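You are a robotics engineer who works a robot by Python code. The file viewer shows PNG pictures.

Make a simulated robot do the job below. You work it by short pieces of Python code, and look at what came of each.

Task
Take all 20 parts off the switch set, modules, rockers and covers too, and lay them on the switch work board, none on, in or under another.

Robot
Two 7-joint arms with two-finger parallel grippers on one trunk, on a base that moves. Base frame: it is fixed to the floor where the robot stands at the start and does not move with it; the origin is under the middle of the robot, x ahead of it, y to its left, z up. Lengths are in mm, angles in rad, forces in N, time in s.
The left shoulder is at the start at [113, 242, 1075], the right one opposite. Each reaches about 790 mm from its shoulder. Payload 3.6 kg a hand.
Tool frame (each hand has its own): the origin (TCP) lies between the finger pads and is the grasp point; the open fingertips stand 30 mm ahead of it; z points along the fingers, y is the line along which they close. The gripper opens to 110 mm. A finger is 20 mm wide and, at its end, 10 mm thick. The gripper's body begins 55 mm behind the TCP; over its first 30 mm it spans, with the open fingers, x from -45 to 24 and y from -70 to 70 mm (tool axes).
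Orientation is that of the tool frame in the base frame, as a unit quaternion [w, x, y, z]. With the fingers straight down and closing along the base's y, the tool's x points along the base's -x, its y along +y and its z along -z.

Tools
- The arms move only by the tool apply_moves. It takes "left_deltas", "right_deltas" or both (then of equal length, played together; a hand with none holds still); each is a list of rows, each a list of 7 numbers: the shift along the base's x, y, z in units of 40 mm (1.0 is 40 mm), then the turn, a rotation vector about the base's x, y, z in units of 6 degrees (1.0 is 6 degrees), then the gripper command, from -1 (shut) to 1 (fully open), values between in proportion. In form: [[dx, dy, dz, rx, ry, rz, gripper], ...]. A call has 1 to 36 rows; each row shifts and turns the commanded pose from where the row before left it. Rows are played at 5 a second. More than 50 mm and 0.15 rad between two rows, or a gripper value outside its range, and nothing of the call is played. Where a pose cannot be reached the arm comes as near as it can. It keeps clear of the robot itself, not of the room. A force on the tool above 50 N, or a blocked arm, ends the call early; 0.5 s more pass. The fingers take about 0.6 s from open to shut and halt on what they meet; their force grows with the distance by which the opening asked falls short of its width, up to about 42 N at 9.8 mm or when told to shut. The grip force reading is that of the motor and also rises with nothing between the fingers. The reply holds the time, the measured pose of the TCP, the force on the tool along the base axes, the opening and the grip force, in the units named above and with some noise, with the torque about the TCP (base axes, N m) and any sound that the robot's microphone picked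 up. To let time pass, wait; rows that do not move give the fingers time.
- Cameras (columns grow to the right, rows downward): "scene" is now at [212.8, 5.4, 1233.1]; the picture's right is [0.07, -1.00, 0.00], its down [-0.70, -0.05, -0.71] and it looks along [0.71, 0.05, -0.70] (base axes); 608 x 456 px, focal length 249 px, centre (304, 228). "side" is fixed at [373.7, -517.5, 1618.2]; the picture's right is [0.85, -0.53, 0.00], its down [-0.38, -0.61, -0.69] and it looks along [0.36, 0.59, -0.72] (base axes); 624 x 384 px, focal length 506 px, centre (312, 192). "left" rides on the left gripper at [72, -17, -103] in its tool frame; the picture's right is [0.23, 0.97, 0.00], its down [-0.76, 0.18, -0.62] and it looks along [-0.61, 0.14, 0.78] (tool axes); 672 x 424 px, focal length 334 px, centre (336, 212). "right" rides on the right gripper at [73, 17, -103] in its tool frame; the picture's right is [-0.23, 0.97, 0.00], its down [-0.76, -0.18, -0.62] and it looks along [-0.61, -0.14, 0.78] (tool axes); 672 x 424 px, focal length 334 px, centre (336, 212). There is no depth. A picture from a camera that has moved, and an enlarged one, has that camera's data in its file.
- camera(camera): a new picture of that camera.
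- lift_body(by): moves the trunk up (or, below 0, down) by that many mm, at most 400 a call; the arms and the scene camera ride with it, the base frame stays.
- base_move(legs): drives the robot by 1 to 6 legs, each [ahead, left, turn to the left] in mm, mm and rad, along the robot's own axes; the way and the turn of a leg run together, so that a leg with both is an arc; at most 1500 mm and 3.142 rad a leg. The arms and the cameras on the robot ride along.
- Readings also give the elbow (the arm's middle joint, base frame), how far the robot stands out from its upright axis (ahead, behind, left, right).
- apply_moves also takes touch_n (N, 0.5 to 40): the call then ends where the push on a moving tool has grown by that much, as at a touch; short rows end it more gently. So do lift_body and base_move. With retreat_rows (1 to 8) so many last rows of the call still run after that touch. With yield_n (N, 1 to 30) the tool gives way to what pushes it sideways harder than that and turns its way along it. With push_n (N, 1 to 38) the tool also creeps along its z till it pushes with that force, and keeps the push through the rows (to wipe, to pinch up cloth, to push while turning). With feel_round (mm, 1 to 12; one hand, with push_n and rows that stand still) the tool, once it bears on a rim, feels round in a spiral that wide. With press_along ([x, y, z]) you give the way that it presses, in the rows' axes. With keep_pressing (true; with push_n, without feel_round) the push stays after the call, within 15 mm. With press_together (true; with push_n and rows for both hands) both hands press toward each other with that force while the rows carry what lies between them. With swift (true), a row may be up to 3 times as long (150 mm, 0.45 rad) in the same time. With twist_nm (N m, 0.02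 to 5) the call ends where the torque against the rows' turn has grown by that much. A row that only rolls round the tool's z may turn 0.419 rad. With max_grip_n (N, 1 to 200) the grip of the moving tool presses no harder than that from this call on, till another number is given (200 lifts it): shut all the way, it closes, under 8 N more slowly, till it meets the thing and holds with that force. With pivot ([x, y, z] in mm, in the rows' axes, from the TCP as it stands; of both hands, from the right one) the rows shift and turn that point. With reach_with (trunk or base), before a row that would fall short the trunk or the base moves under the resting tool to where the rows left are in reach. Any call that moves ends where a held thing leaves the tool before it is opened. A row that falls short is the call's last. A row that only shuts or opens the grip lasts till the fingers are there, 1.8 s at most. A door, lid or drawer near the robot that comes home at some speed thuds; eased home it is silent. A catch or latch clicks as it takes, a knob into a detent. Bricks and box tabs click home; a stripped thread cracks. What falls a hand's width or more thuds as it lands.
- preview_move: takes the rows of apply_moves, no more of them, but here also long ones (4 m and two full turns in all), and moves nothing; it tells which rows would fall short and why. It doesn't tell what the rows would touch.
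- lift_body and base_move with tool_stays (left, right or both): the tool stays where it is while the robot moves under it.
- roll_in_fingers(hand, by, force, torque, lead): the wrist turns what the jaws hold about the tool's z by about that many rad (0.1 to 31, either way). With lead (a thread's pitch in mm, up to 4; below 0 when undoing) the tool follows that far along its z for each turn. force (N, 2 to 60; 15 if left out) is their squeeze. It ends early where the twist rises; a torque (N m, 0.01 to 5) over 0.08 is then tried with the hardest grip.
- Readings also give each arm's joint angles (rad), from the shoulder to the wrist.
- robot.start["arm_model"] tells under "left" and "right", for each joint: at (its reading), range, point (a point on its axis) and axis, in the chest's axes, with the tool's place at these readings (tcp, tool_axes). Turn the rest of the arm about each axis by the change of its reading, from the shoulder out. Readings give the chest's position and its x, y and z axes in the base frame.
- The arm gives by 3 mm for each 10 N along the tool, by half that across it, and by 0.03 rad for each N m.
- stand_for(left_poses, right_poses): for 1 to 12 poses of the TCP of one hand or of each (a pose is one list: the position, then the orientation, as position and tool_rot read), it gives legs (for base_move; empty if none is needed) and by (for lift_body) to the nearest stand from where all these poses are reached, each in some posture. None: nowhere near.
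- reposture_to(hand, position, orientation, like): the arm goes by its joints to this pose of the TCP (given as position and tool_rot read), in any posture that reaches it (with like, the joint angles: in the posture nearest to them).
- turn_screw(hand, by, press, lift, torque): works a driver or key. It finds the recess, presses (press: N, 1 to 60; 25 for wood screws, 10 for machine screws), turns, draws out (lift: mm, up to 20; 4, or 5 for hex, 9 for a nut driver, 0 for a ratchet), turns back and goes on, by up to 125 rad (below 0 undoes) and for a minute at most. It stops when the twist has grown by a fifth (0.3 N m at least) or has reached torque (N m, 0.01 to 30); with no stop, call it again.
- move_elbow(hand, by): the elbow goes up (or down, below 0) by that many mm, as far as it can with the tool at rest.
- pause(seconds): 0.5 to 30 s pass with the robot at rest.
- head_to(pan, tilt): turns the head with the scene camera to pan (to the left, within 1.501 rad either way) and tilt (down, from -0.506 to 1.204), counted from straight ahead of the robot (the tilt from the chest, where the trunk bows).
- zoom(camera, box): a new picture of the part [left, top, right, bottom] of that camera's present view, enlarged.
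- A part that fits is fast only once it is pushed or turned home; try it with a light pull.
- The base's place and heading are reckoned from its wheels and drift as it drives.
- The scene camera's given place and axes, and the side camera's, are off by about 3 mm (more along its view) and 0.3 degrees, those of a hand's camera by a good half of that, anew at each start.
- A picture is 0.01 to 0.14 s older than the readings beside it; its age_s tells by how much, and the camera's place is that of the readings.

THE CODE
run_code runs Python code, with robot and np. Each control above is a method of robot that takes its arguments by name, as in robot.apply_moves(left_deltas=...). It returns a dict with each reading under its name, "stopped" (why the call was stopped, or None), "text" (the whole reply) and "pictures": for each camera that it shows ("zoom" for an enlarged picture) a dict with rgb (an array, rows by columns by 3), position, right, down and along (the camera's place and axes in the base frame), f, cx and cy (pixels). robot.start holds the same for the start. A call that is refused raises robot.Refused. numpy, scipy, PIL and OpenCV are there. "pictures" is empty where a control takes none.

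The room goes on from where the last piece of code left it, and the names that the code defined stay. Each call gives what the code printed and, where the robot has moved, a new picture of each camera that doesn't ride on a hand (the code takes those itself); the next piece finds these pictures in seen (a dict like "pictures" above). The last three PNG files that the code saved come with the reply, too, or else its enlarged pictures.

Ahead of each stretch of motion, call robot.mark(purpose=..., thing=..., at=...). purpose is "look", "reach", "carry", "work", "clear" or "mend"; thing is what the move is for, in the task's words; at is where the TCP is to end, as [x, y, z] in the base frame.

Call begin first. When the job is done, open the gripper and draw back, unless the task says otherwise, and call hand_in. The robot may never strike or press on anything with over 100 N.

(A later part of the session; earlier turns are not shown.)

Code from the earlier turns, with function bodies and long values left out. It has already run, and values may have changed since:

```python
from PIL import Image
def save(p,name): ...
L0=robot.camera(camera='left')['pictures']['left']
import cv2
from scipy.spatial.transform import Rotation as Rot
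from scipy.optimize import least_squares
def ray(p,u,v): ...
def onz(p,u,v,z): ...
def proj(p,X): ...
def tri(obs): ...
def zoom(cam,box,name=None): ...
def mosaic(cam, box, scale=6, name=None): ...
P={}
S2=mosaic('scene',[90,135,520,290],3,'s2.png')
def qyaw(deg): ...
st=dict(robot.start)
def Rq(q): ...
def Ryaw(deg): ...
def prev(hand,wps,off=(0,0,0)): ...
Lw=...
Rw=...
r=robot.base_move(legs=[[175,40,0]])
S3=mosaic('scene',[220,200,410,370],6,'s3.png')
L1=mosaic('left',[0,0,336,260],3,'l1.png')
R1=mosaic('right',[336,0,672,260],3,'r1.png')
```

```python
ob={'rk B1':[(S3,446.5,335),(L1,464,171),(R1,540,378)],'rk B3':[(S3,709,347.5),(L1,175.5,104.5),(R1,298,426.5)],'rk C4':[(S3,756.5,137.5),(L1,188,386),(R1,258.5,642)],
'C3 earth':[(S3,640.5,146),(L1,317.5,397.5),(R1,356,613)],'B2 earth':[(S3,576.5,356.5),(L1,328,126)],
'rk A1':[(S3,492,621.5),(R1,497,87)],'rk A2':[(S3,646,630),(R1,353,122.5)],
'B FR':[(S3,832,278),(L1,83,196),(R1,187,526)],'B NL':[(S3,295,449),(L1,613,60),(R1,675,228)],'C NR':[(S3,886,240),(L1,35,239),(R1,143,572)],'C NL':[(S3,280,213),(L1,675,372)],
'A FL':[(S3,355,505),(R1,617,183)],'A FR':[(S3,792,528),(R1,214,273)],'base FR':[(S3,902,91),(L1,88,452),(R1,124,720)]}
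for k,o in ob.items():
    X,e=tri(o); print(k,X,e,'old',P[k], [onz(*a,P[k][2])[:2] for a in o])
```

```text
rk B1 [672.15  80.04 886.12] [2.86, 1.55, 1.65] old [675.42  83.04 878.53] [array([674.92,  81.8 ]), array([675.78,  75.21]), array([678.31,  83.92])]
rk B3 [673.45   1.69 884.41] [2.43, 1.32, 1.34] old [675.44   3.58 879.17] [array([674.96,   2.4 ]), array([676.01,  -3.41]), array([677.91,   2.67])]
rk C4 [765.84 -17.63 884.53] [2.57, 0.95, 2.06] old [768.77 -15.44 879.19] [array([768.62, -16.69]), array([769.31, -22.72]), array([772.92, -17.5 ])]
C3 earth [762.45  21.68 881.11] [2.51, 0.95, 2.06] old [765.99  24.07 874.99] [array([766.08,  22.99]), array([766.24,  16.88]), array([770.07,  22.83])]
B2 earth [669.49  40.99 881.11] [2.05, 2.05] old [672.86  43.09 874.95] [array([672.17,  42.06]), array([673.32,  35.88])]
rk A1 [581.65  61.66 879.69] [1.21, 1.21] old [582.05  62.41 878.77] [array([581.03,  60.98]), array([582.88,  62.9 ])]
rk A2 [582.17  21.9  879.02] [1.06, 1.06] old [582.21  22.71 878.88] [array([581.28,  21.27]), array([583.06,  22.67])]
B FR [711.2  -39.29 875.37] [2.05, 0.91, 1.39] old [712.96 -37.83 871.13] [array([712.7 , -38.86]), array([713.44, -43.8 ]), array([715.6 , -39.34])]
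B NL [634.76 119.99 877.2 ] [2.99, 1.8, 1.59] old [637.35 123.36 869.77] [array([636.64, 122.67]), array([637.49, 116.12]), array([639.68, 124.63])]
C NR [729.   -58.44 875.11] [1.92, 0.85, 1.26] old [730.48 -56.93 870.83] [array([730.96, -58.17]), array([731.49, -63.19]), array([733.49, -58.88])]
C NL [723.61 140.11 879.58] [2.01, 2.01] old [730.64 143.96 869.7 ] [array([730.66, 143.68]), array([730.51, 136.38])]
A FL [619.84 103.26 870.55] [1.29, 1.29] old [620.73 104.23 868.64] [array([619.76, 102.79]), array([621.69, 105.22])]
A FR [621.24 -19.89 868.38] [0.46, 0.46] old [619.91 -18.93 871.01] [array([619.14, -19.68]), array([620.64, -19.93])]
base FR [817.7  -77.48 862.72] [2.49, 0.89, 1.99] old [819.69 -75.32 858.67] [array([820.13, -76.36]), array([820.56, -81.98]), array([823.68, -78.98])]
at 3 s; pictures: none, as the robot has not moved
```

```python
def gcmd(w): return float(np.clip(w/55.0-1,-1,1))
grip={'left':110.0,'right':110.0}
def pos(h): return np.array(st[h+'_position'],float)
def rot(h): return Rq(st[h+'_tool_rot'])
def smooth_path(pts,rad=30):
    pts=[np.array(p,float) for p in pts]; out=[pts[0]]
    for i in range(1,len(pts)-1):
        a,b,c=pts[i-1],pts[i],pts[i+1]
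        la,lc=np.linalg.norm(b-a),np.linalg.norm(c-b)
        if la<1e-6 or lc<1e-6: continue
        ra=min(rad,la*(0.5 if i>1 else 0.9)); rc=min(rad,lc*(0.5 if i<len(pts)-2 else 0.9))
        p0=b+(a-b)/la*ra; p2=b+(c-b)/lc*rc
        for t in np.linspace(0,1,15): out.append((1-t)**2*p0+2*t*(1-t)*b+t*t*p2)
    out.append(pts[-1]); out=np.array(out)
    s=np.r_[0,np.cumsum(np.linalg.norm(np.diff(out,axis=0),axis=1))]
    return out,s
def steps(L,vmax=44,v0=12,v1=8,acc=14,nmin=1):
    n=max(nmin,1)
    while True:
        i=np.arange(n); v=np.minimum(np.minimum(v0+acc*i,v1+acc*i[::-1]),vmax).astype(float)
        if v.sum()>=L: break
        n+=1
    return np.cumsum(v)/v.sum()
def plan(h,wps,R=None,w=None,rad=30,vmax=44,v0=12,v1=8,acc=14,nmin=1,wfrom=0.0,p0=None,R0=None,rspan=(0,1)):
    p0=pos(h) if p0 is None else np.array(p0,float); R0=rot(h) if R0 is None else R0
    rv=np.zeros(3) if R is None else (R*R0.inv()).as_rotvec()
    path,s=smooth_path([p0]+list(wps),rad)
    while True:
        f=steps(s[-1],vmax,v0,v1,acc,nmin)
        fr=np.clip((np.r_[0,f]-rspan[0])/(rspan[1]-rspan[0]),0,1)
        if np.diff(fr).max()*np.linalg.norm(rv)<0.145: break
        nmin=len(f)+1
    Pp=np.stack([np.interp(np.r_[0,f]*s[-1],s,path[:,k]) for k in range(3)],1)
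    rows=[]
    for i in range(len(f)):
        g=grip[h] if (w is None or f[i]*s[-1]<wfrom) else w
        rows.append([float(x) for x in list((Pp[i+1]-Pp[i])/40)+list(np.degrees(rv*(fr[i+1]-fr[i]))/6)+[gcmd(g)]])
    return rows
def brief(r,hs):
    for h in hs:
        e=(Rq(r[h+'_tool_rot'])*Ryaw(0).inv()).as_euler('zyx',degrees=True)
        print(f"t{r['time_s']} {h} p{np.array(r[h+'_position'])} ypr{e} F{np.array(r[h+'_wrist_force'])} M{np.array(r[h+'_moment'])} w{r[h+'_grip_width']} gf{r[h+'_gripper_force']} stop:{r['stopped']}")
    known=('time_s','left_','right_','trunk travel','robot x','stands out','chest','head pan')
    for l in r['text'].split('\n'):
        if not l.startswith(known): print('   >>',l)
def run(left=None,right=None,quiet=False,**kw):
    rows={h:x for h,x in (('left',left),('right',right)) if x}
    n=max(len(x) for x in rows.values())
    args={h+'_deltas':x+[[0,0,0,0,0,0,x[-1][6]]]*(n-len(x)) for h,x in rows.items()}
    r=robot.apply_moves(**args,**kw); st.update(r)
    for h,x in rows.items(): grip[h]=(x[-1][6]+1)*55
    if not quiet or r['stopped']: brief(r,rows.keys())
    return r
RL=Ryaw(-90)
rows=plan('left',[(582,41,975),(582,41,935)],R=RL,w=83,rspan=(0,0.85))
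print(len(rows),robot.preview_move(left_deltas=rows+[[0,0,-45/40,0,0,0,0.5]])['text'])
rr=plan('right',[(590,-190,1010)],R=RL,w=60)
n=max(len(rows),len(rr));print(len(rr))
rr=plan('right',[(590,-190,1010)],R=RL,w=60,nmin=n)
print(robot.preview_move(left_deltas=rows,right_deltas=rr)['text'])
```

```text
16 every row is in reach
14
every row is in reach
at 3 s; pictures: scene, side
```

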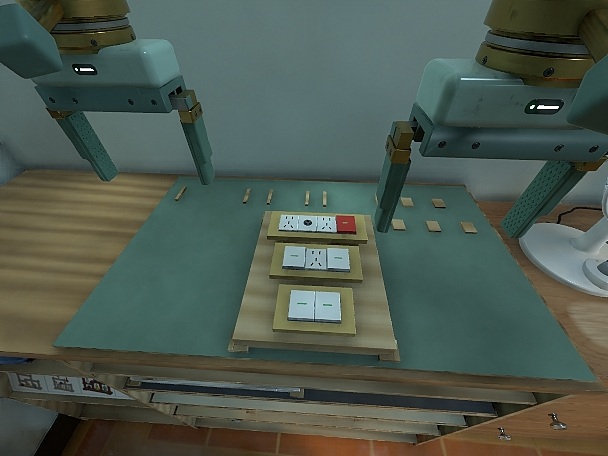

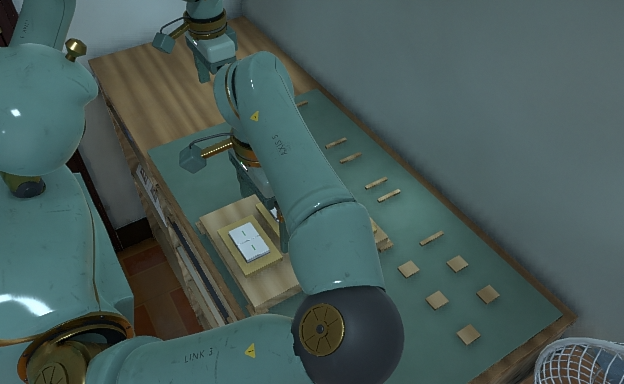

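```python
robot.mark(purpose='reach',thing='cover',at=[582,41,891])
r=run(left=rows,right=rr)
L2=mosaic('left',[136,0,536,280],3,'l2.png')
print(st['left_joint angles'],st['right_joint angles'],st['right_elbow'],st['left_elbow'])
```

```text
t7.6 left p[580.4  41.9 936.2] ypr[-89.84  -0.    -0.16] F[-0.5 -0.1  0. ] M[ 0.03 -0.02  0.02] w83.0 gf0.1 stop:None
t7.6 right p[ 589.5 -190.1 1009.6] ypr[-89.84   0.    -0.  ] F[-0.1  0.1 -0.3] M[-0.02 -0.02 -0.04] w60.4 gf0.1 stop:None
   >> left joints allow a turn about the tool's z of: [4.363, -3.142]
   >> right joints allow a turn about the tool's z of: [4.538, -1.92]
[1.981, 0.255, -1.546, 1.97, 2.34, -1.908, 0.759] [2.297, 0.995, -1.653, 2.194, -1.88, 2.058, -1.058] [463.1, -448.9, 1160.3] [592.8, 332.2, 1118.5]
at 8 s; pictures: scene, side, l2.png
```

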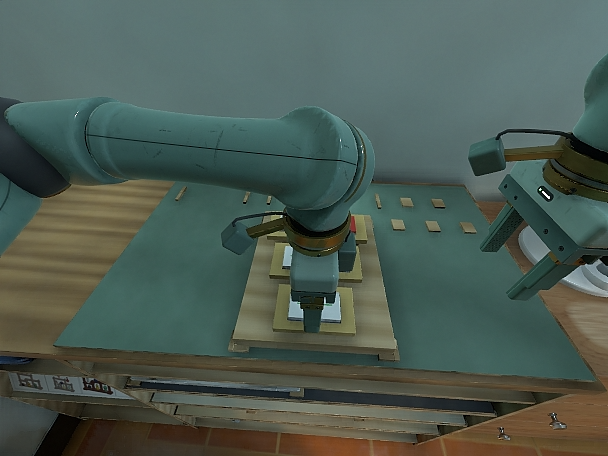

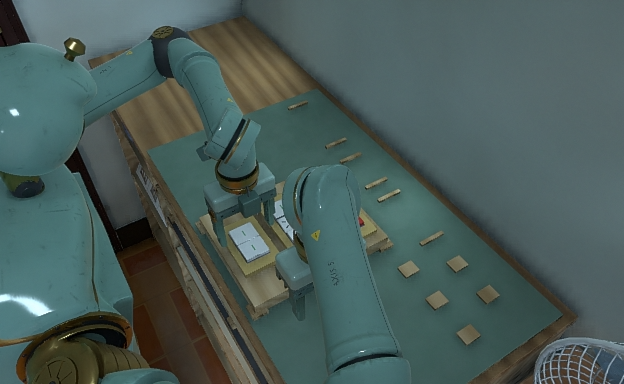

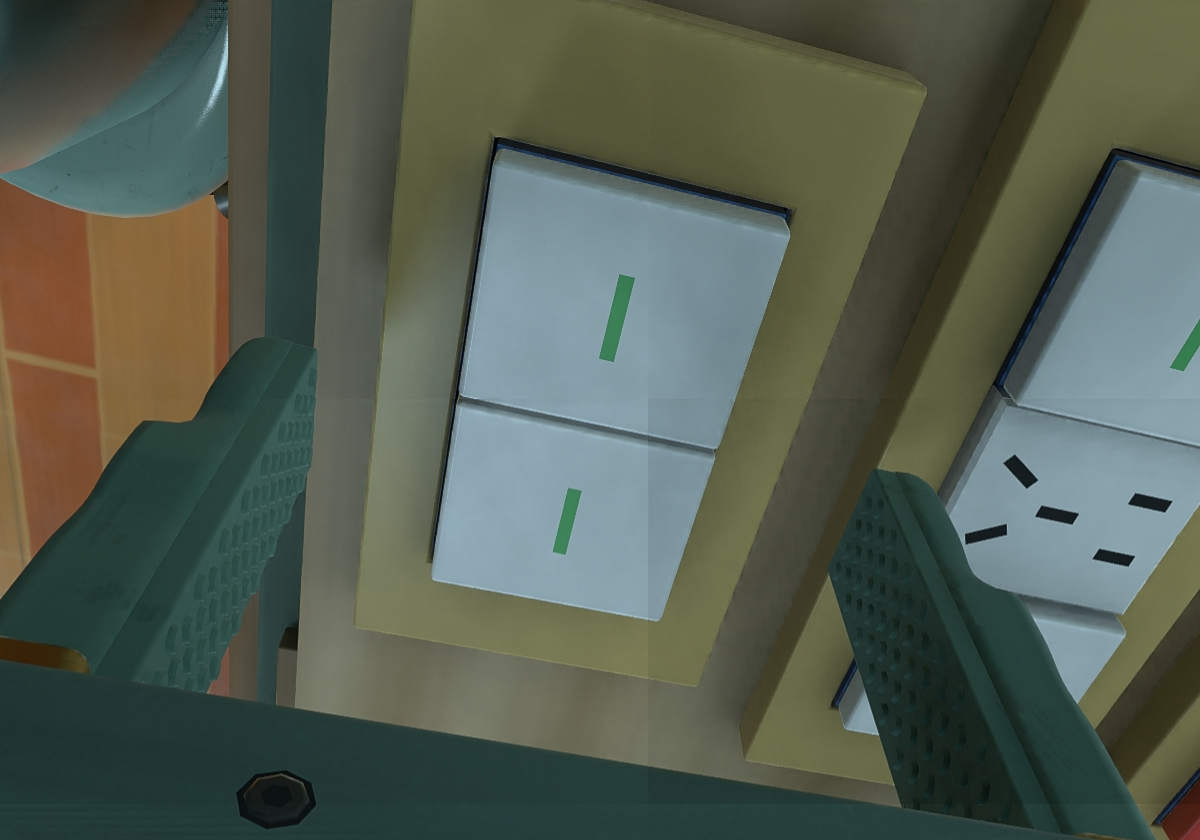

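```python
o={'rk A1':(617,318),'rk A2':(567,521),'A NR':(355,627),'A FR':(696,686),'A FL':(927,88),'B NR':(746,761),'B2 earth':(1057,515),'A2 top NR':(432,580),'A2 top FR':(660,620)}
for k,a in o.items(): print(k,onz(L2,*a,P[k][2]),P[k])
def fit_t(p,o):
    X=np.array([P[k] for k in o]);U=np.array(list(o.values()))
    f=least_squares(lambda t:(proj(p,X+t)-U).ravel(),np.zeros(3)); return f.x,np.abs(f.fun).max()
print(fit_t(L2,o))
for k,a in (('rk A1',(492,621.5)),('rk A2',(646,630)),('B2 earth',(576.5,356.5)),('A FL',(355,505)),('A FR',(792,528))): print(k,tri([(S3,*a),(L2,*o[k])]))
# fingertip inner corners in tool frame
R_=rot('left');p_=pos('left')
for a in ((317,349),(311,465),(876,469),(829,571)):
    X=onz(L2,*a,p_[2]-30);print(R_.inv().apply(X-p_))
print(L2['position'],R_.inv().apply(L2['position']-p_))
```

```text
rk A1 [580.4   55.94 878.77] [582.05  62.41 878.77]
rk A2 [580.57  15.95 878.88] [582.21  22.71 878.88]
A NR [542.8  -25.58 870.74] [544.92 -18.78 870.74]
A FR [618.64 -24.85 871.01] [619.91 -18.93 871.01]
A FL [618.73  97.56 868.64] [620.73 104.23 868.64]
B NR [637.44 -45.71 870.39] [638.   -37.9  870.39]
B2 earth [672.13  36.32 874.95] [672.86  43.09 874.95]
A2 top NR [557.57  -3.84 878.33] [559.06   3.02 878.33]
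A2 top FR [603.91  -3.04 878.54] [605.26   3.45 878.54]
(array([-1.62, -6.4 ,  0.52]), np.float64(3.9495677556534474))
rk A1 (array([578.65,  59.66, 885.46]), [1.52, 1.52])
rk A2 (array([578.95,  20.97, 885.31]), [1.24, 1.24])
B2 earth (array([664.07,  42.02, 886.11]), [0.6, 0.6])
A FL (array([614.04,  99.95, 879.64]), [1.58, 1.58])
A FR (array([615.84, -18.87, 877.45]), [0.73, 0.73])
[ 10.71 -42.25  29.97]
[ -7.87 -42.15  30.02]
[10.63 40.56 29.97]
[-8.56 40.51 30.02]
[ 563.5  115.9 1039.4] [  73.76  -16.69 -103.41]
at 8 s; pictures: none, as the robot has not moved
```

```python
def overlay(p,X,name,col=(255,0,0)):
    im=np.ascontiguousarray(np.asarray(p['rgb']).astype(np.uint8)).copy()
    for u,v in proj(p,X): cv2.drawMarker(im,(int(round(u)),int(round(v))),col,cv2.MARKER_CROSS,9,1)
    Image.fromarray(im).save(name)
def tips(h):
    w=st[h+'_grip_width']/2
    return pos(h)+rot(h).apply([[a,s*(w+b),30] for a in (-10,10) for s in (-1,1) for b in (0,10)])
z=zoom('scene',[265,275,365,350]); overlay(z,tips('left'),'a.png')
z=zoom('side',[195,200,299,264]); overlay(z,tips('left'),'b.png')
z=zoom('scene',[465,225,565,305]); overlay(z,tips('right'),'c.png')
for i in range(4):
    r=robot.camera(camera='left'); print(r['pictures']['left']['position'],r.get('left_position'))
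```

```text
[ 563.5  115.9 1039.4] None
[ 563.5  115.9 1039.4] None
[ 563.5  115.9 1039.4] None
[ 563.5  115.9 1039.4] None
at 8 s; pictures: a.png, b.png, c.png
```

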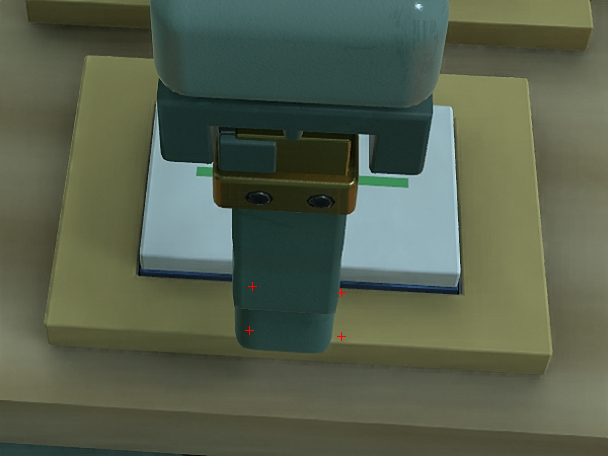

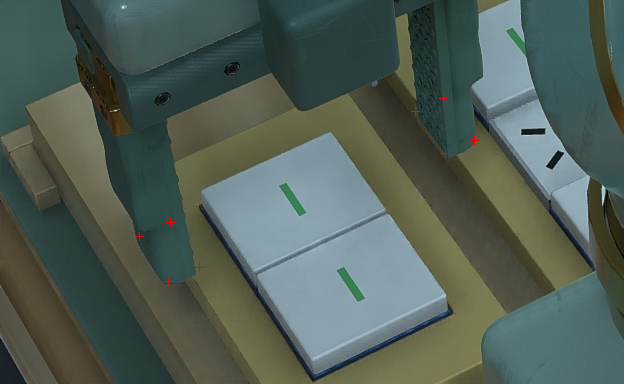

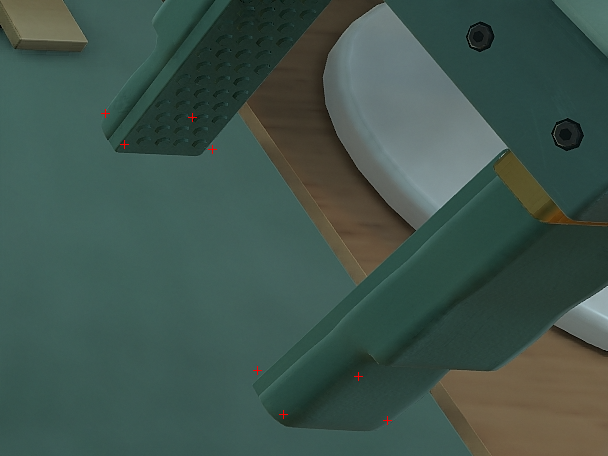

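```python
r=run(left=plan('left',[(581.5,37.5,915),(581.5,37.5,889)],R=RL,rad=10,vmax=5,v0=5,v1=2,acc=1),touch_n=3)
L3=mosaic('left',[136,0,536,280],3,'l3.png')
z=zoom('side',[195,205,299,285],'b.png')
z=zoom('scene',[265,275,365,350],'a.png')
```

```text
t10.1 left p[581.8  37.  895.8] ypr[-89.84  -0.    -0.16] F[0.2 0.3 2.1] M[ 0.01  0.03 -0.06] w83.0 gf0.1 stop:stopped in row 10 (left hand): the force on the tool changed by as much as was asked; the commanded pose now lies on the row's line, as far along as the tool got
   >> left joints allow a turn about the tool's z of: [4.363, -3.316]
   >> stopped in row 10 (left hand): the force on the tool changed by as much as was asked; the commanded pose now lies on the row's line, as far along as the tool got
at 10 s; pictures: scene, side, l3.png, b.png, a.png
```

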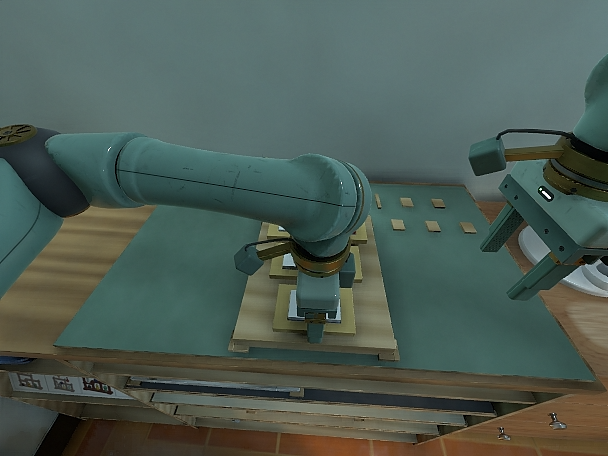

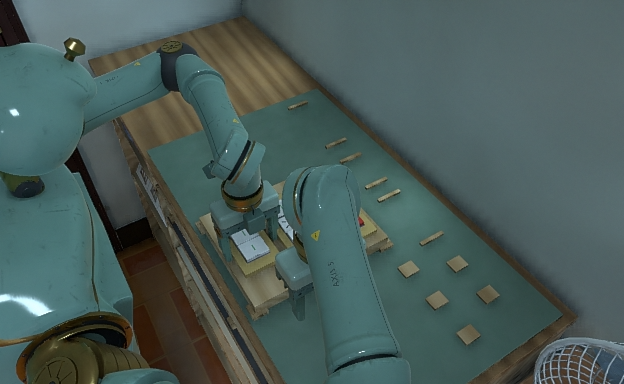

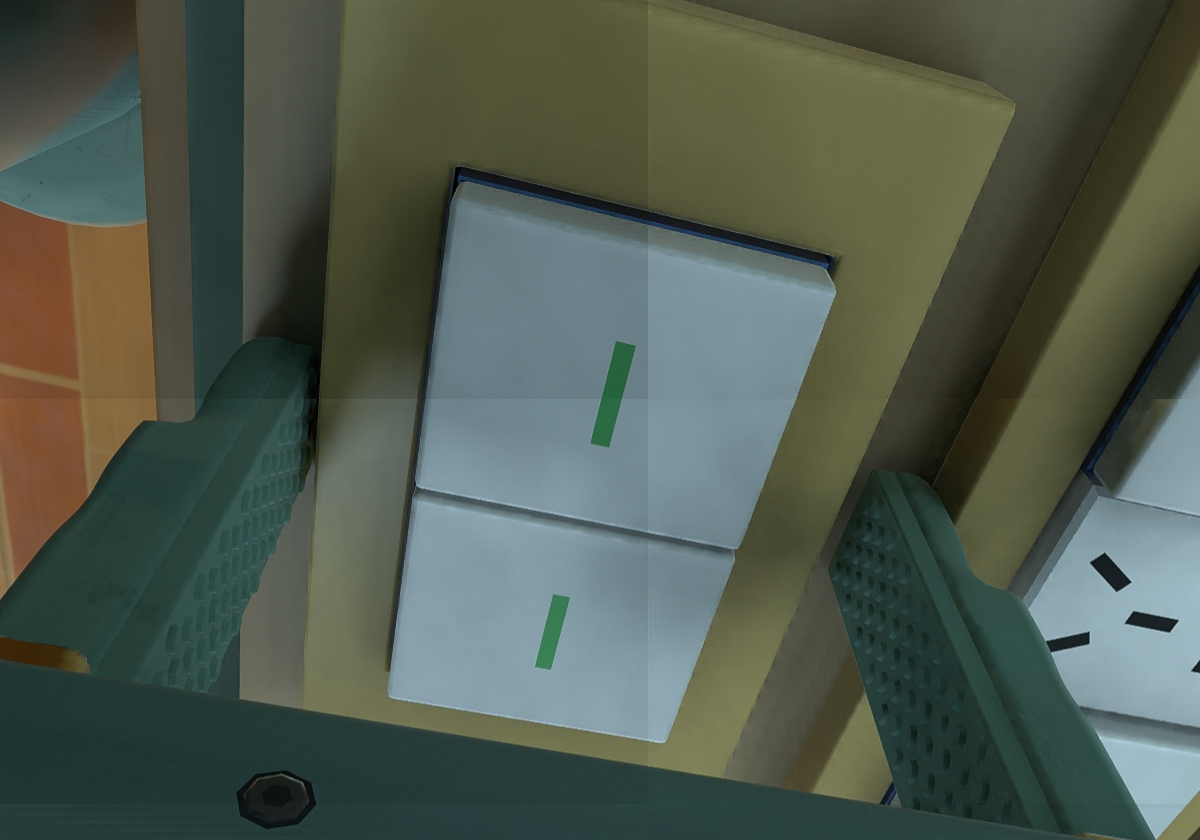

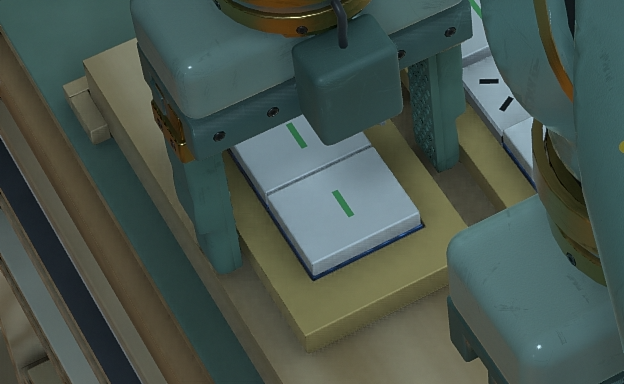

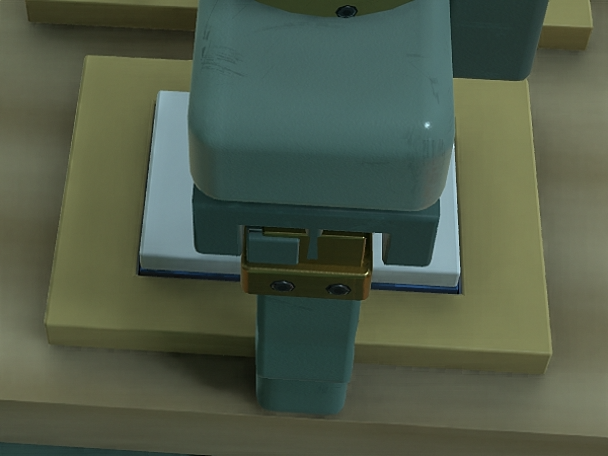

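```python
for k,a,b in (('rk A1',(617,318),(613,394)),('rk A2',(567,521),(552,632)),('A FL',(927,88),(1015,103))): print(k,tri([(L2,*a),(L3,*b)]))
def rowz(dz,w,dx=0,dy=0): return [dx/40,dy/40,dz/40,0,0,0,gcmd(w)]
r=run(left=[rowz(2,79),rowz(0,0)])
robot.mark(purpose='work',thing='cover',at=[581.5,37.5,905])
r=run(left=[rowz(2,0)]*4,touch_n=14)
z=zoom('side',[195,205,299,325],'b.png')
z=zoom('scene',[220,255,410,370],'a.png')
```

```text
rk A1 (array([581.04,  53.57, 872.44]), [0.02, 0.02])
rk A2 (array([580.7 ,  14.71, 876.89]), [0.07, 0.07])
A FL (array([618.74,  97.82, 868.51]), [0.27, 0.27])
t11.1 left p[581.8  36.6 898.9] ypr[-90.49  -0.24   0.08] F[-1.4 -0.3  0.3] M[-0.02  0.07  0.02] w74.4 gf42.0 stop:None
   >> left joints allow a turn about the tool's z of: [4.363, -3.316]
   >> heard: pop
t12.4 left p[581.5  38.4 907.4] ypr[-90.49  -0.32  -0.  ] F[ 0.4  0.3 -0.4] M[-0.02 -0.01 -0.02] w74.4 gf41.6 stop:None
   >> left joints allow a turn about the tool's z of: [4.363, -3.142]
at 12 s; pictures: scene, side, b.png, a.png
```

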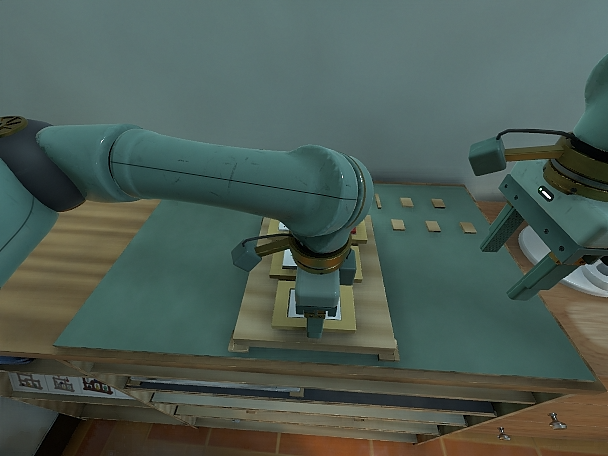

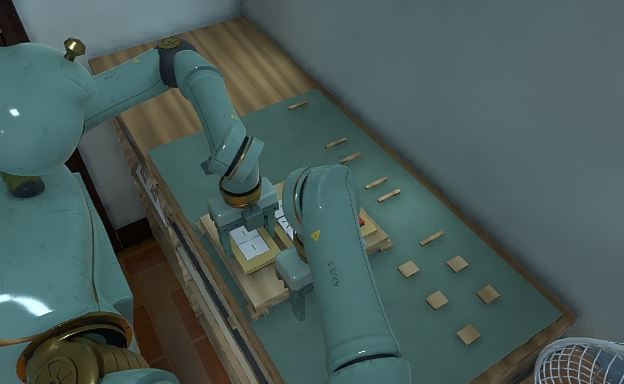

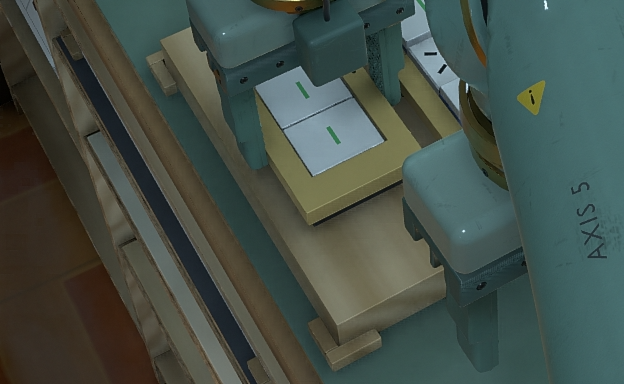

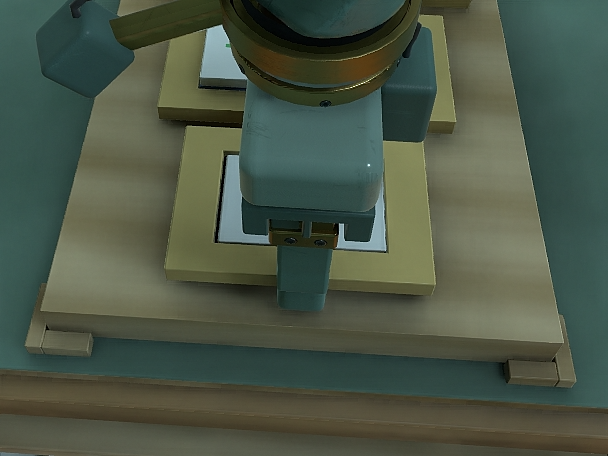

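```python
print('L0 mat NL',onz(L0,524,137.5,830),'base NL',onz(L0,287,108,858))
Sn=robot.camera(camera='scene')['pictures']['scene']
def ortho(p,z,x0=490,x1=1010,y0=-400,y1=480,s=1.5,grid=50):
    ys=np.linspace(y1,y0,int((y1-y0)*s)+1);xs=np.linspace(x1,x0,int((x1-x0)*s)+1)
    Y,X=np.meshgrid(ys,xs);uv=proj(p,np.stack([X.ravel(),Y.ravel(),np.full(X.size,z)],1)).astype(np.float32)-0.5
    im=cv2.remap(np.asarray(p['rgb']).astype(np.uint8),uv[:,0].reshape(X.shape),uv[:,1].reshape(X.shape),cv2.INTER_LINEAR)
    if grid:
        for x in range(int(np.ceil(x0/grid))*grid,x1+1,grid):
            cv2.putText(im,str(x),(0,int((x1-x)*s)+4),0,0.4,(255,255,0))
            for y in range(int(np.ceil(y0/grid))*grid,y1+1,grid):
                cv2.drawMarker(im,(int((y1-y)*s),int((x1-x)*s)),(255,255,0),cv2.MARKER_CROSS,5,1)
                cv2.putText(im,str(y),(int((y1-y)*s)-12,12),0,0.4,(255,255,0))
    return im
Image.fromarray(ortho(S2,830)).save('a.png')
print(onz(Sn,53,345,830),onz(Sn,599,381,830),onz(Sn,179,176,830),onz(Sn,463,186,830))
R0_=Ryaw(-0.5);RL=Ryaw(-90.5)
print(prev('left',[((581,38,945),RL),((590,396,930),R0_),((590,396,869),R0_),((770,396,869),R0_),((770,396,930),R0_),((780,212,869),R0_),((585,212,869),R0_)]))
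print(prev('left',[((581,38,945),RL),((560,372,930),RL),((560,372,869),RL),((835,310,869),RL)]))
```

```text
L0 mat NL [510.49 436.2  830.  ] base NL [527.88 156.78 858.  ]
[510.25 447.17 830.  ] [ 516.12 -367.87  830.  ] [991.08 454.48 830.  ] [ 995.49 -359.76  830.  ]
every row is in reach
every row is in reach
at 12 s; pictures: scene, side, a.png
```

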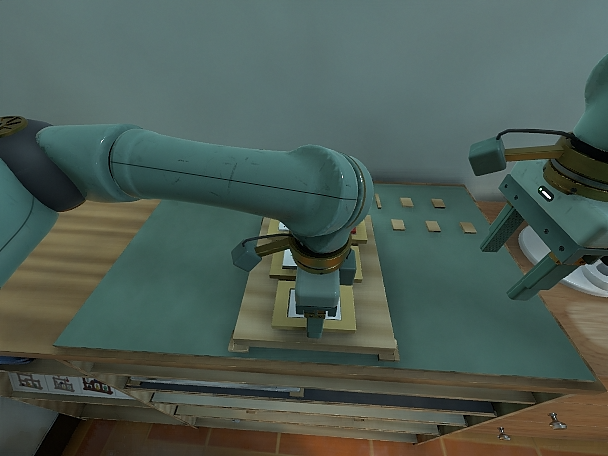

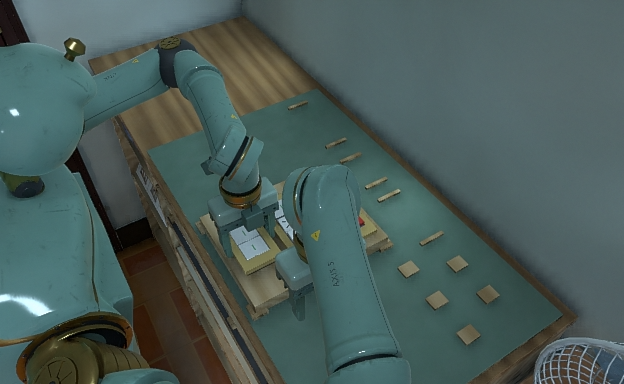

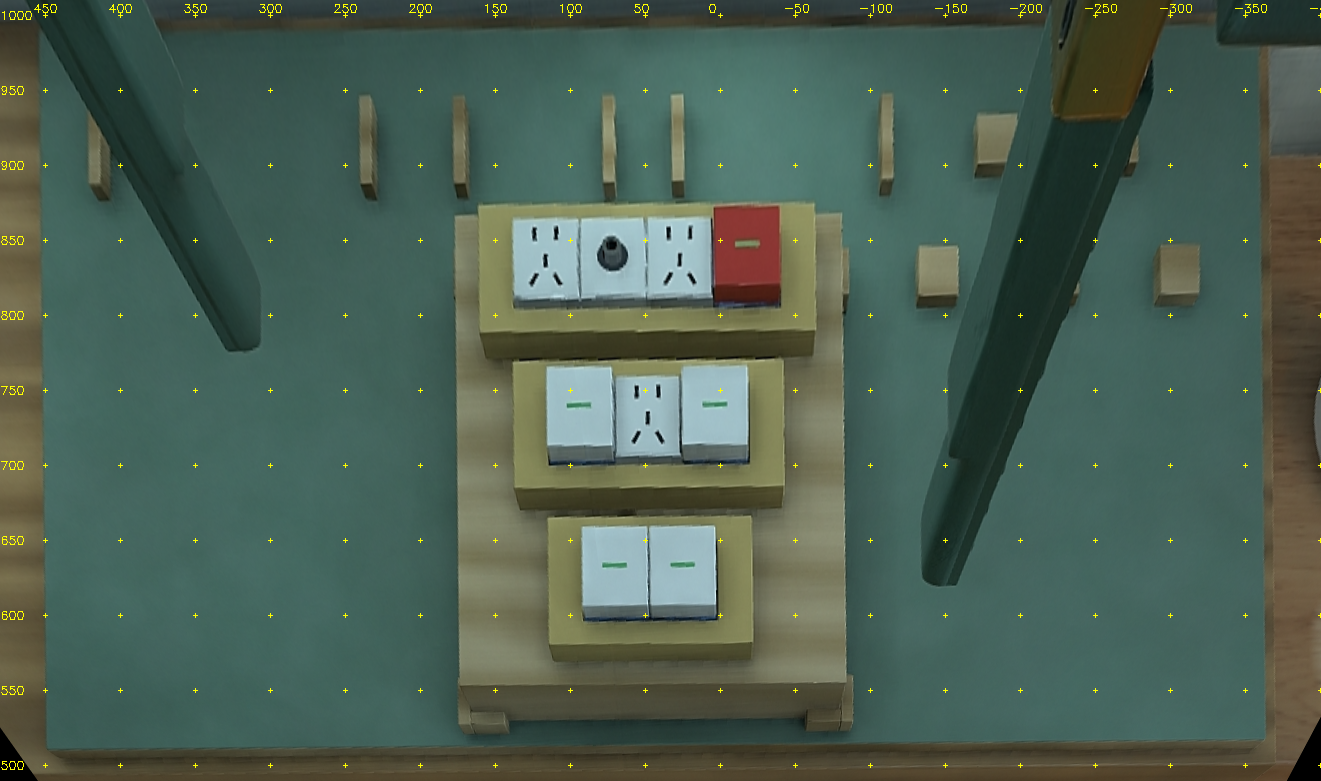

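```python
robot.mark(purpose='carry',thing='cover',at=[560,364,869])
p=pos('left')
r=run(left=plan('left',[(p[0],p[1],945),(560,364,935),(560,364,877)],R=RL,rad=30))
r=run(left=[rowz(-2.5,0)]*5,touch_n=2.5)
p=robot.camera(camera='left')['pictures']['left'];save(p,'l.png')
z=zoom('scene',[260,270,370,350],'a.png')
```

```text
t15.3 left p[559.5 363.3 872.8] ypr[-90.32   0.08   0.24] F[-0.6  0.   0. ] M[ 0.03 -0.03  0.  ] w74.4 gf41.9 stop:None
   >> left joints allow a turn about the tool's z of: [2.967, -2.967]
t16.8 left p[560.9 362.9 869.6] ypr[-90.32   0.08   0.24] F[-0.2  0.3  0. ] M[-0.01  0.    0.01] w74.4 gf42.1 stop:stopped in row 5 (left hand): the force on the tool changed by as much as was asked; the commanded pose now lies on the row's line, as far along as the tool got
   >> left joints allow a turn about the tool's z of: [2.967, -2.967]
   >> stopped in row 5 (left hand): the force on the tool changed by as much as was asked; the commanded pose now lies on the row's line, as far along as the tool got
at 17 s; pictures: scene, side, l.png, a.png
```

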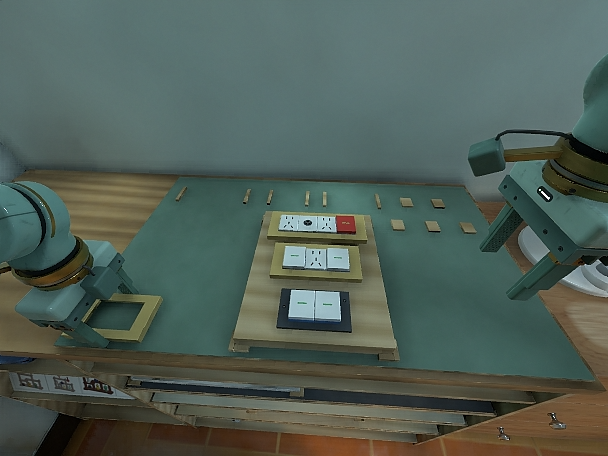

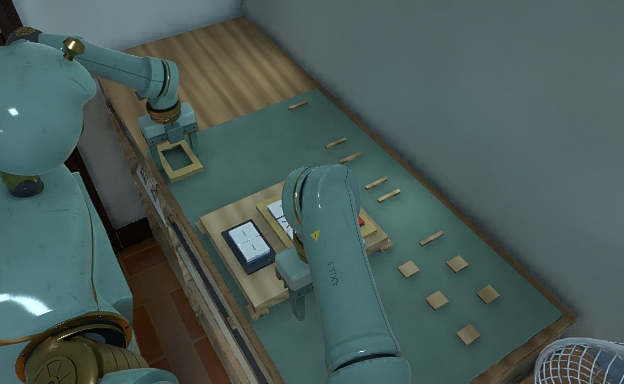

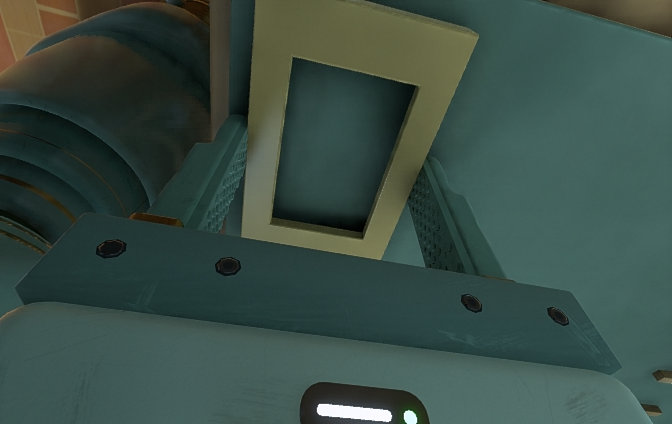

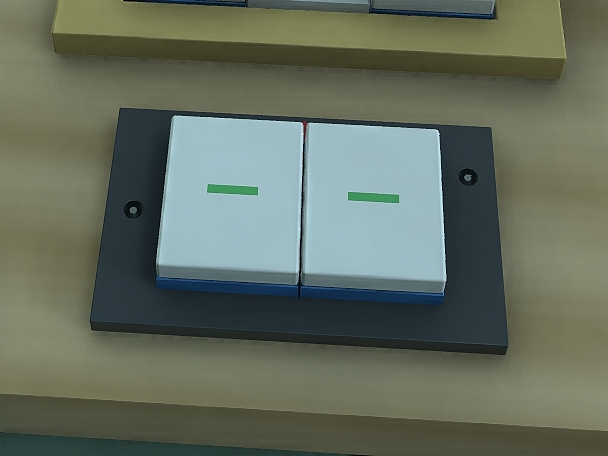

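```python
robot.mark(purpose='clear',thing='cover',at=[560,363,880])
r=run(left=[rowz(0,83),rowz(0,83)],quiet=True)
robot.mark(purpose='reach',thing='cover',at=[675,38,898])
p=pos('left');print(p)
r=run(left=plan('left',[(p[0],p[1],945),(675.2,38,955),(675.2,38,922)],R=RL,rad=35))
L4=mosaic('left',[136,0,536,280],3,'l2.png')
```

```text
[560.5 362.7 869.2]
t20.7 left p[675.4  37.2 921.9] ypr[-90.32   0.08  -0.08] F[ 0.7 -0.1  0.1] M[ 0.03 -0.02  0.  ] w83.3 gf0.1 stop:None
   >> left joints allow a turn about the tool's z of: [4.014, -3.316]
at 21 s; pictures: scene, side, l2.png
```

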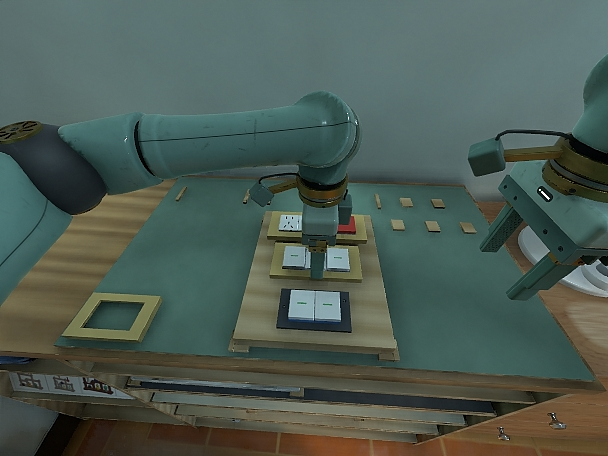

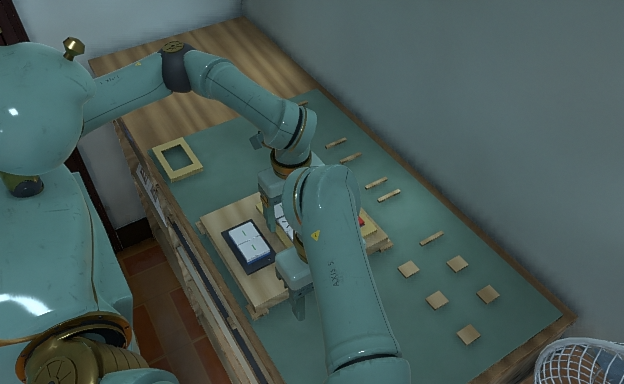

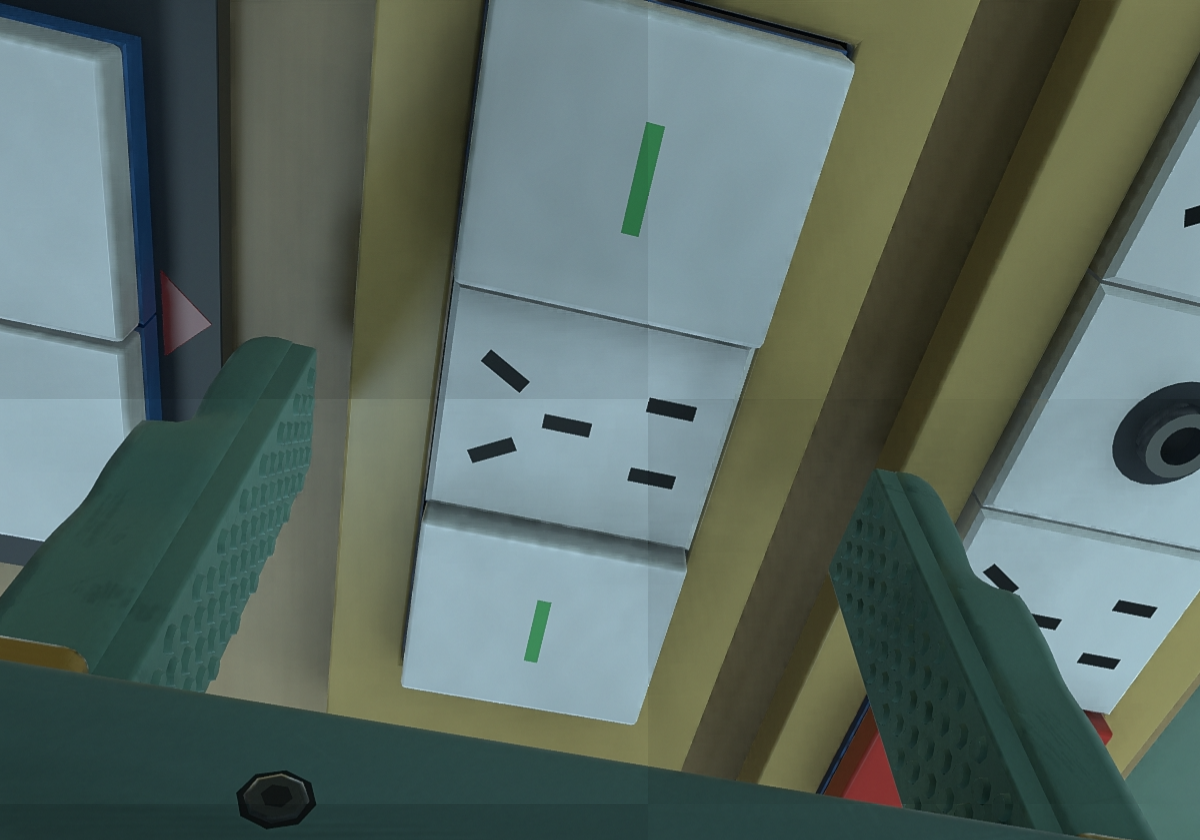

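```python
a=onz(L4,643,179,879);b=onz(L4,537.5,631.5,879);c=(a+b)/2+[0.9,1.5,0];print(a,b,c)
print('edges',onz(L4,350,420,870),onz(L4,815,420,870),onz(L4,975,420,870))
assert abs(c[0]-675.2)<2 and abs(c[1]-38)<3
def dz_rows(h,target,w,fr=(0.35,0.35,0.2,0.1)):
    d=np.array(target,float)-pos(h)
    fx=(0.6,0.4)+(0,)*(len(fr)-2)
    return [rowz(d[2]*f,w,d[0]*g,d[1]*g) for f,g in zip(fr,fx)]
r=run(left=dz_rows('left',(c[0],c[1],898.5),83),touch_n=4)
assert not r['stopped']
r=run(left=[rowz(0,0)])
robot.mark(purpose='work',thing='cover',at=[c[0],c[1],908])
r=run(left=[rowz(2,0),rowz(3,0),rowz(4,0)],touch_n=16)
z=zoom('scene',[220,200,410,370],'a.png')
```

```text
[671.65  75.77 879.  ] [672.07  -4.06 879.  ] [672.76  37.36 879.  ]
edges [634.06  26.09 870.  ] [709.74  43.5  870.  ] [735.68  49.47 870.  ]
Traceback (most recent call last):
  File "code21", line 4, in <module>
    assert abs(c[0]-675.2)<2 and abs(c[1]-38)<3
           ^^^^^^^^^^^^^^^^^^^^^^^^^^^^^^^^^^^^
AssertionError
at 21 s; pictures: none, as the robot has not moved
```

```python
def unit(v): v=np.array(v,float); return v/np.linalg.norm(v)
CAM={'left':dict(position=np.array([72.5,-17,-103.]),right=unit([0.2275,0.9738,0]),along=unit([-0.606,0.1415,0.783])),
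     'right':dict(position=np.array([72.5,17,-103.]),right=unit([-0.2265,0.974,0]),along=unit([-0.606,-0.141,0.783]))}
for c_ in CAM.values(): c_['down']=unit(np.cross(c_['along'],c_['right']))
def intool(h,p): q=dict(p); q.update(CAM[h]); return q
T=intool('left',L4)
f=np.array([onz(T,*a,30) for a in ((317,349),(311,465),(876,469),(829,571))]);print(f,f.mean(0))
print('L4',onz(T,643,179,921.9-879),onz(T,537.5,631.5,921.9-879),onz(T,350,420,921.9-870),onz(T,815,420,921.9-870),onz(T,1110,10,921.9-870))
T=intool('left',L3);print('L3',onz(T,613,394,895.8-879),onz(T,552,632,895.8-879))
T=intool('left',L2);print('L2',onz(T,617,318,936.2-879),onz(T,567,521,936.2-879))
print(rot('left').inv().apply(L4['position']-pos('left')),rot('left').inv().apply(L4['along']))
```

```text
[[  9.94 -42.49  30.  ]
 [ -8.52 -42.35  30.  ]
 [ 10.02  39.97  30.  ]
 [ -9.02  39.91  30.  ]] [ 0.61 -1.24 30.  ]
L4 [38.45 -3.03 42.9 ] [-42.01  -2.14  42.9 ] [-11.71 -40.58  51.9 ] [ 6.1  35.68 51.9 ] [70.58 52.49 51.9 ]
L3 [18.69 -2.73 16.8 ] [-21.12  -2.63  16.8 ]
L2 [13.59 -0.41 57.2 ] [-26.15  -0.3   57.2 ]
[  72.46  -17.15 -101.68] [-0.61  0.14  0.78]
at 21 s; pictures: none, as the robot has not moved
```

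```python
def dz_rows(h,target,w,fr=(0.35,0.35,0.2,0.1)):
    d=np.array(target,float)-pos(h)
    fx=(0.6,0.4)+(0,)*(len(fr)-2)
    return [rowz(d[2]*f,w,d[0]*g,d[1]*g) for f,g in zip(fr,fx)]
c=(674.1,37.2)
r=run(left=dz_rows('left',(c[0],c[1],898.5),83),touch_n=4)
assert not r['stopped']
r=run(left=[rowz(0,0)])
robot.mark(purpose='work',thing='cover',at=[c[0],c[1],908])
r=run(left=[rowz(2,0),rowz(3,0),rowz(4,0)],touch_n=16)
z=zoom('scene',[220,200,410,370],'a.png')
```

```text
t22.2 left p[675.   37.8 897.9] ypr[-90.32   0.24  -0.08] F[0.3 0.  0.3] M[ 0.    0.03 -0.02] w83.3 gf0.1 stop:None
   >> left joints allow a turn about the tool's z of: [4.014, -3.316]
t23.2 left p[674.5  38.6 898.2] ypr[-90.32   0.49   0.  ] F[-3.9  1.7  0.2] M[-0.02  0.21  0.02] w74.1 gf42.2 stop:None
   >> left joints allow a turn about the tool's z of: [4.014, -3.316]
t24.2 left p[674.7  39.8 907.2] ypr[-90.57   0.16   0.  ] F[0.  1.2 0. ] M[-0.01  0.02  0.  ] w74.1 gf41.5 stop:None
   >> left joints allow a turn about the tool's z of: [4.014, -3.316]
   >> heard: pop
at 24 s; pictures: scene, side, a.png
```

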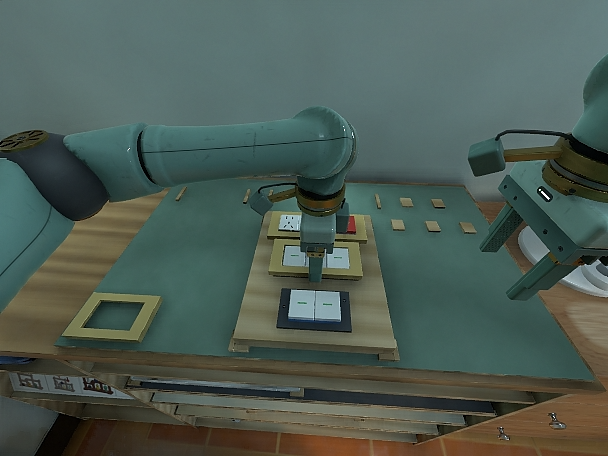

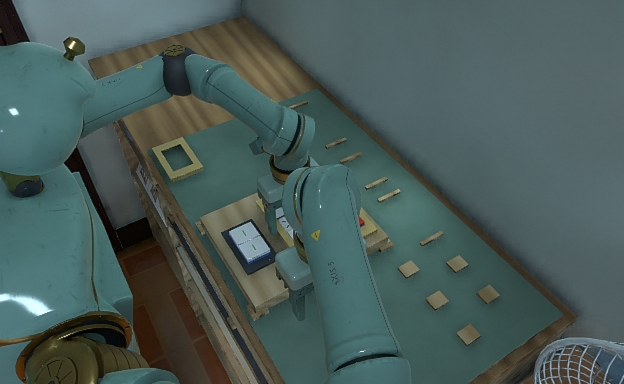

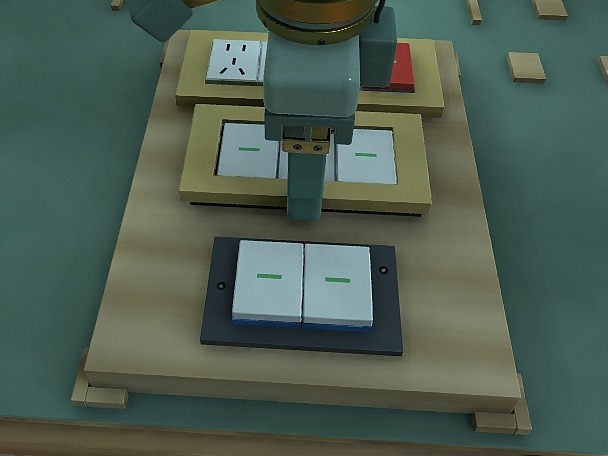

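```python
est={h:[np.array(st[h+'_position'],float),1.0] for h in ('left','right')}
est['left'][0]=np.array([674.7,38.5,907.1]);est['left'][1]=0.4
estR={'left':Ryaw(-90.4),'right':Ryaw(-89.9)}
def pos(h): return est[h][0].copy()
def rot(h): return estR[h]
def brief(r,hs):
    for h in hs:
        e=(Rq(r[h+'_tool_rot'])*Ryaw(0).inv()).as_euler('zyx',degrees=True)
        print(f"t{r['time_s']} {h} p{np.array(r[h+'_position'])} est{est[h][0]} ypr{e} F{np.array(r[h+'_wrist_force'])} M{np.array(r[h+'_moment'])} w{r[h+'_grip_width']} gf{r[h+'_gripper_force']}")
    known=('time_s','left_','right_','trunk travel','robot x','stands out','chest','head pan','left joints allow','right joints allow')
    for l in r['text'].split('\n'):
        if not l.startswith(known): print('   >>',l[:200] if 'changed by as much' not in l else l[:32]+' TOUCH')
def run(left=None,right=None,quiet=False,**kw):
    rows={h:x for h,x in (('left',left),('right',right)) if x}
    n=max(len(x) for x in rows.values())
    args={h+'_deltas':x+[[0,0,0,0,0,0,x[-1][6]]]*(n-len(x)) for h,x in rows.items()}
    r=robot.apply_moves(**args,**kw); st.update(r)
    for h,x in rows.items():
        grip[h]=(x[-1][6]+1)*55
        m=np.array(r[h+'_position'],float);e=est[h][0]+np.array(x)[:,:3].sum(0)*40;v=est[h][1]+0.1
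        R=estR[h]
        for row in x: R=Rot.from_rotvec(np.radians(np.array(row[3:6])*6))*R
        d=(Rq(r[h+'_tool_rot'])*R.inv()).as_rotvec()
        if r['stopped'] or np.linalg.norm(m-e)>8: est[h]=[m,1.0]
        else:
            k=v/(v+1) if np.linalg.norm(m-e)<3 else 0.15
            est[h]=[e+k*(m-e),v*(1-k)]
        estR[h]=Rot.from_rotvec(d*(1 if np.linalg.norm(d)>0.03 else 0.15))*R
    if not quiet or r['stopped'] or 'heard' in r['text']: brief(r,rows.keys())
    return r
def carry(h,thing,x,y,zc,zt=945,zt2=None,above=5):
    robot.mark(purpose='carry',thing=thing,at=[x,y,zc])
    p=pos(h)
    r=run(**{h:plan(h,[(p[0],p[1],zt),(x,y,zt2 or zt-10),(x,y,zc+above)],R=RL,rad=30,v1=5)})
    assert not r['stopped'] and r[h+'_grip_width']>30
    r=run(**{h:[rowz(-2.5,0)]*(int(above/2.5)+2)},touch_n=2.5)
    return r
def release(h,thing,w):
    robot.mark(purpose='clear',thing=thing,at=[float(v) for v in pos(h)])
    return run(**{h:[rowz(0,w)]},quiet=True)
def reach(h,thing,x,y,zg,zh,w,zt=950,wfrom=45):
    robot.mark(purpose='reach',thing=thing,at=[x,y,zg])
    p=pos(h)
    return run(**{h:plan(h,[(p[0],p[1],zt-5),(x,y,zt+5),(x,y,zh)],R=RL,rad=35,w=w,wfrom=wfrom,v1=6)})
r=carry('left','cover',655,343,869)
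assert r['stopped']
release('left','cover',82)
reach('left','cover',767,38,898,920,85)
L5=mosaic('left',[136,0,536,280],3,'l2.png')
```

```text
t27.0 left p[654.9 344.  871.1] est[654.99 343.15 873.57] ypr[-90.57   0.16   0.  ] F[ 0.1  1.3 -0.8] M[-0.01 -0.01 -0.01] w74.1 gf41.7
t28.2 left p[656.3 343.8 870.4] est[656.3 343.8 870.4] ypr[-90.49   0.16   0.  ] F[ 0.8 -0.4 -0.9] M[ 0.   -0.02  0.03] w74.1 gf42.2
   >> stopped in row 4 (left hand): th TOUCH
t31.7 left p[765.6  37.3 917.4] est[766.79  37.89 919.61] ypr[-90.49   0.16   0.  ] F[-0.4  0.5 -1. ] M[-0.02 -0.01 -0.03] w85.3 gf0.1
at 32 s; pictures: scene, side, l2.png
```

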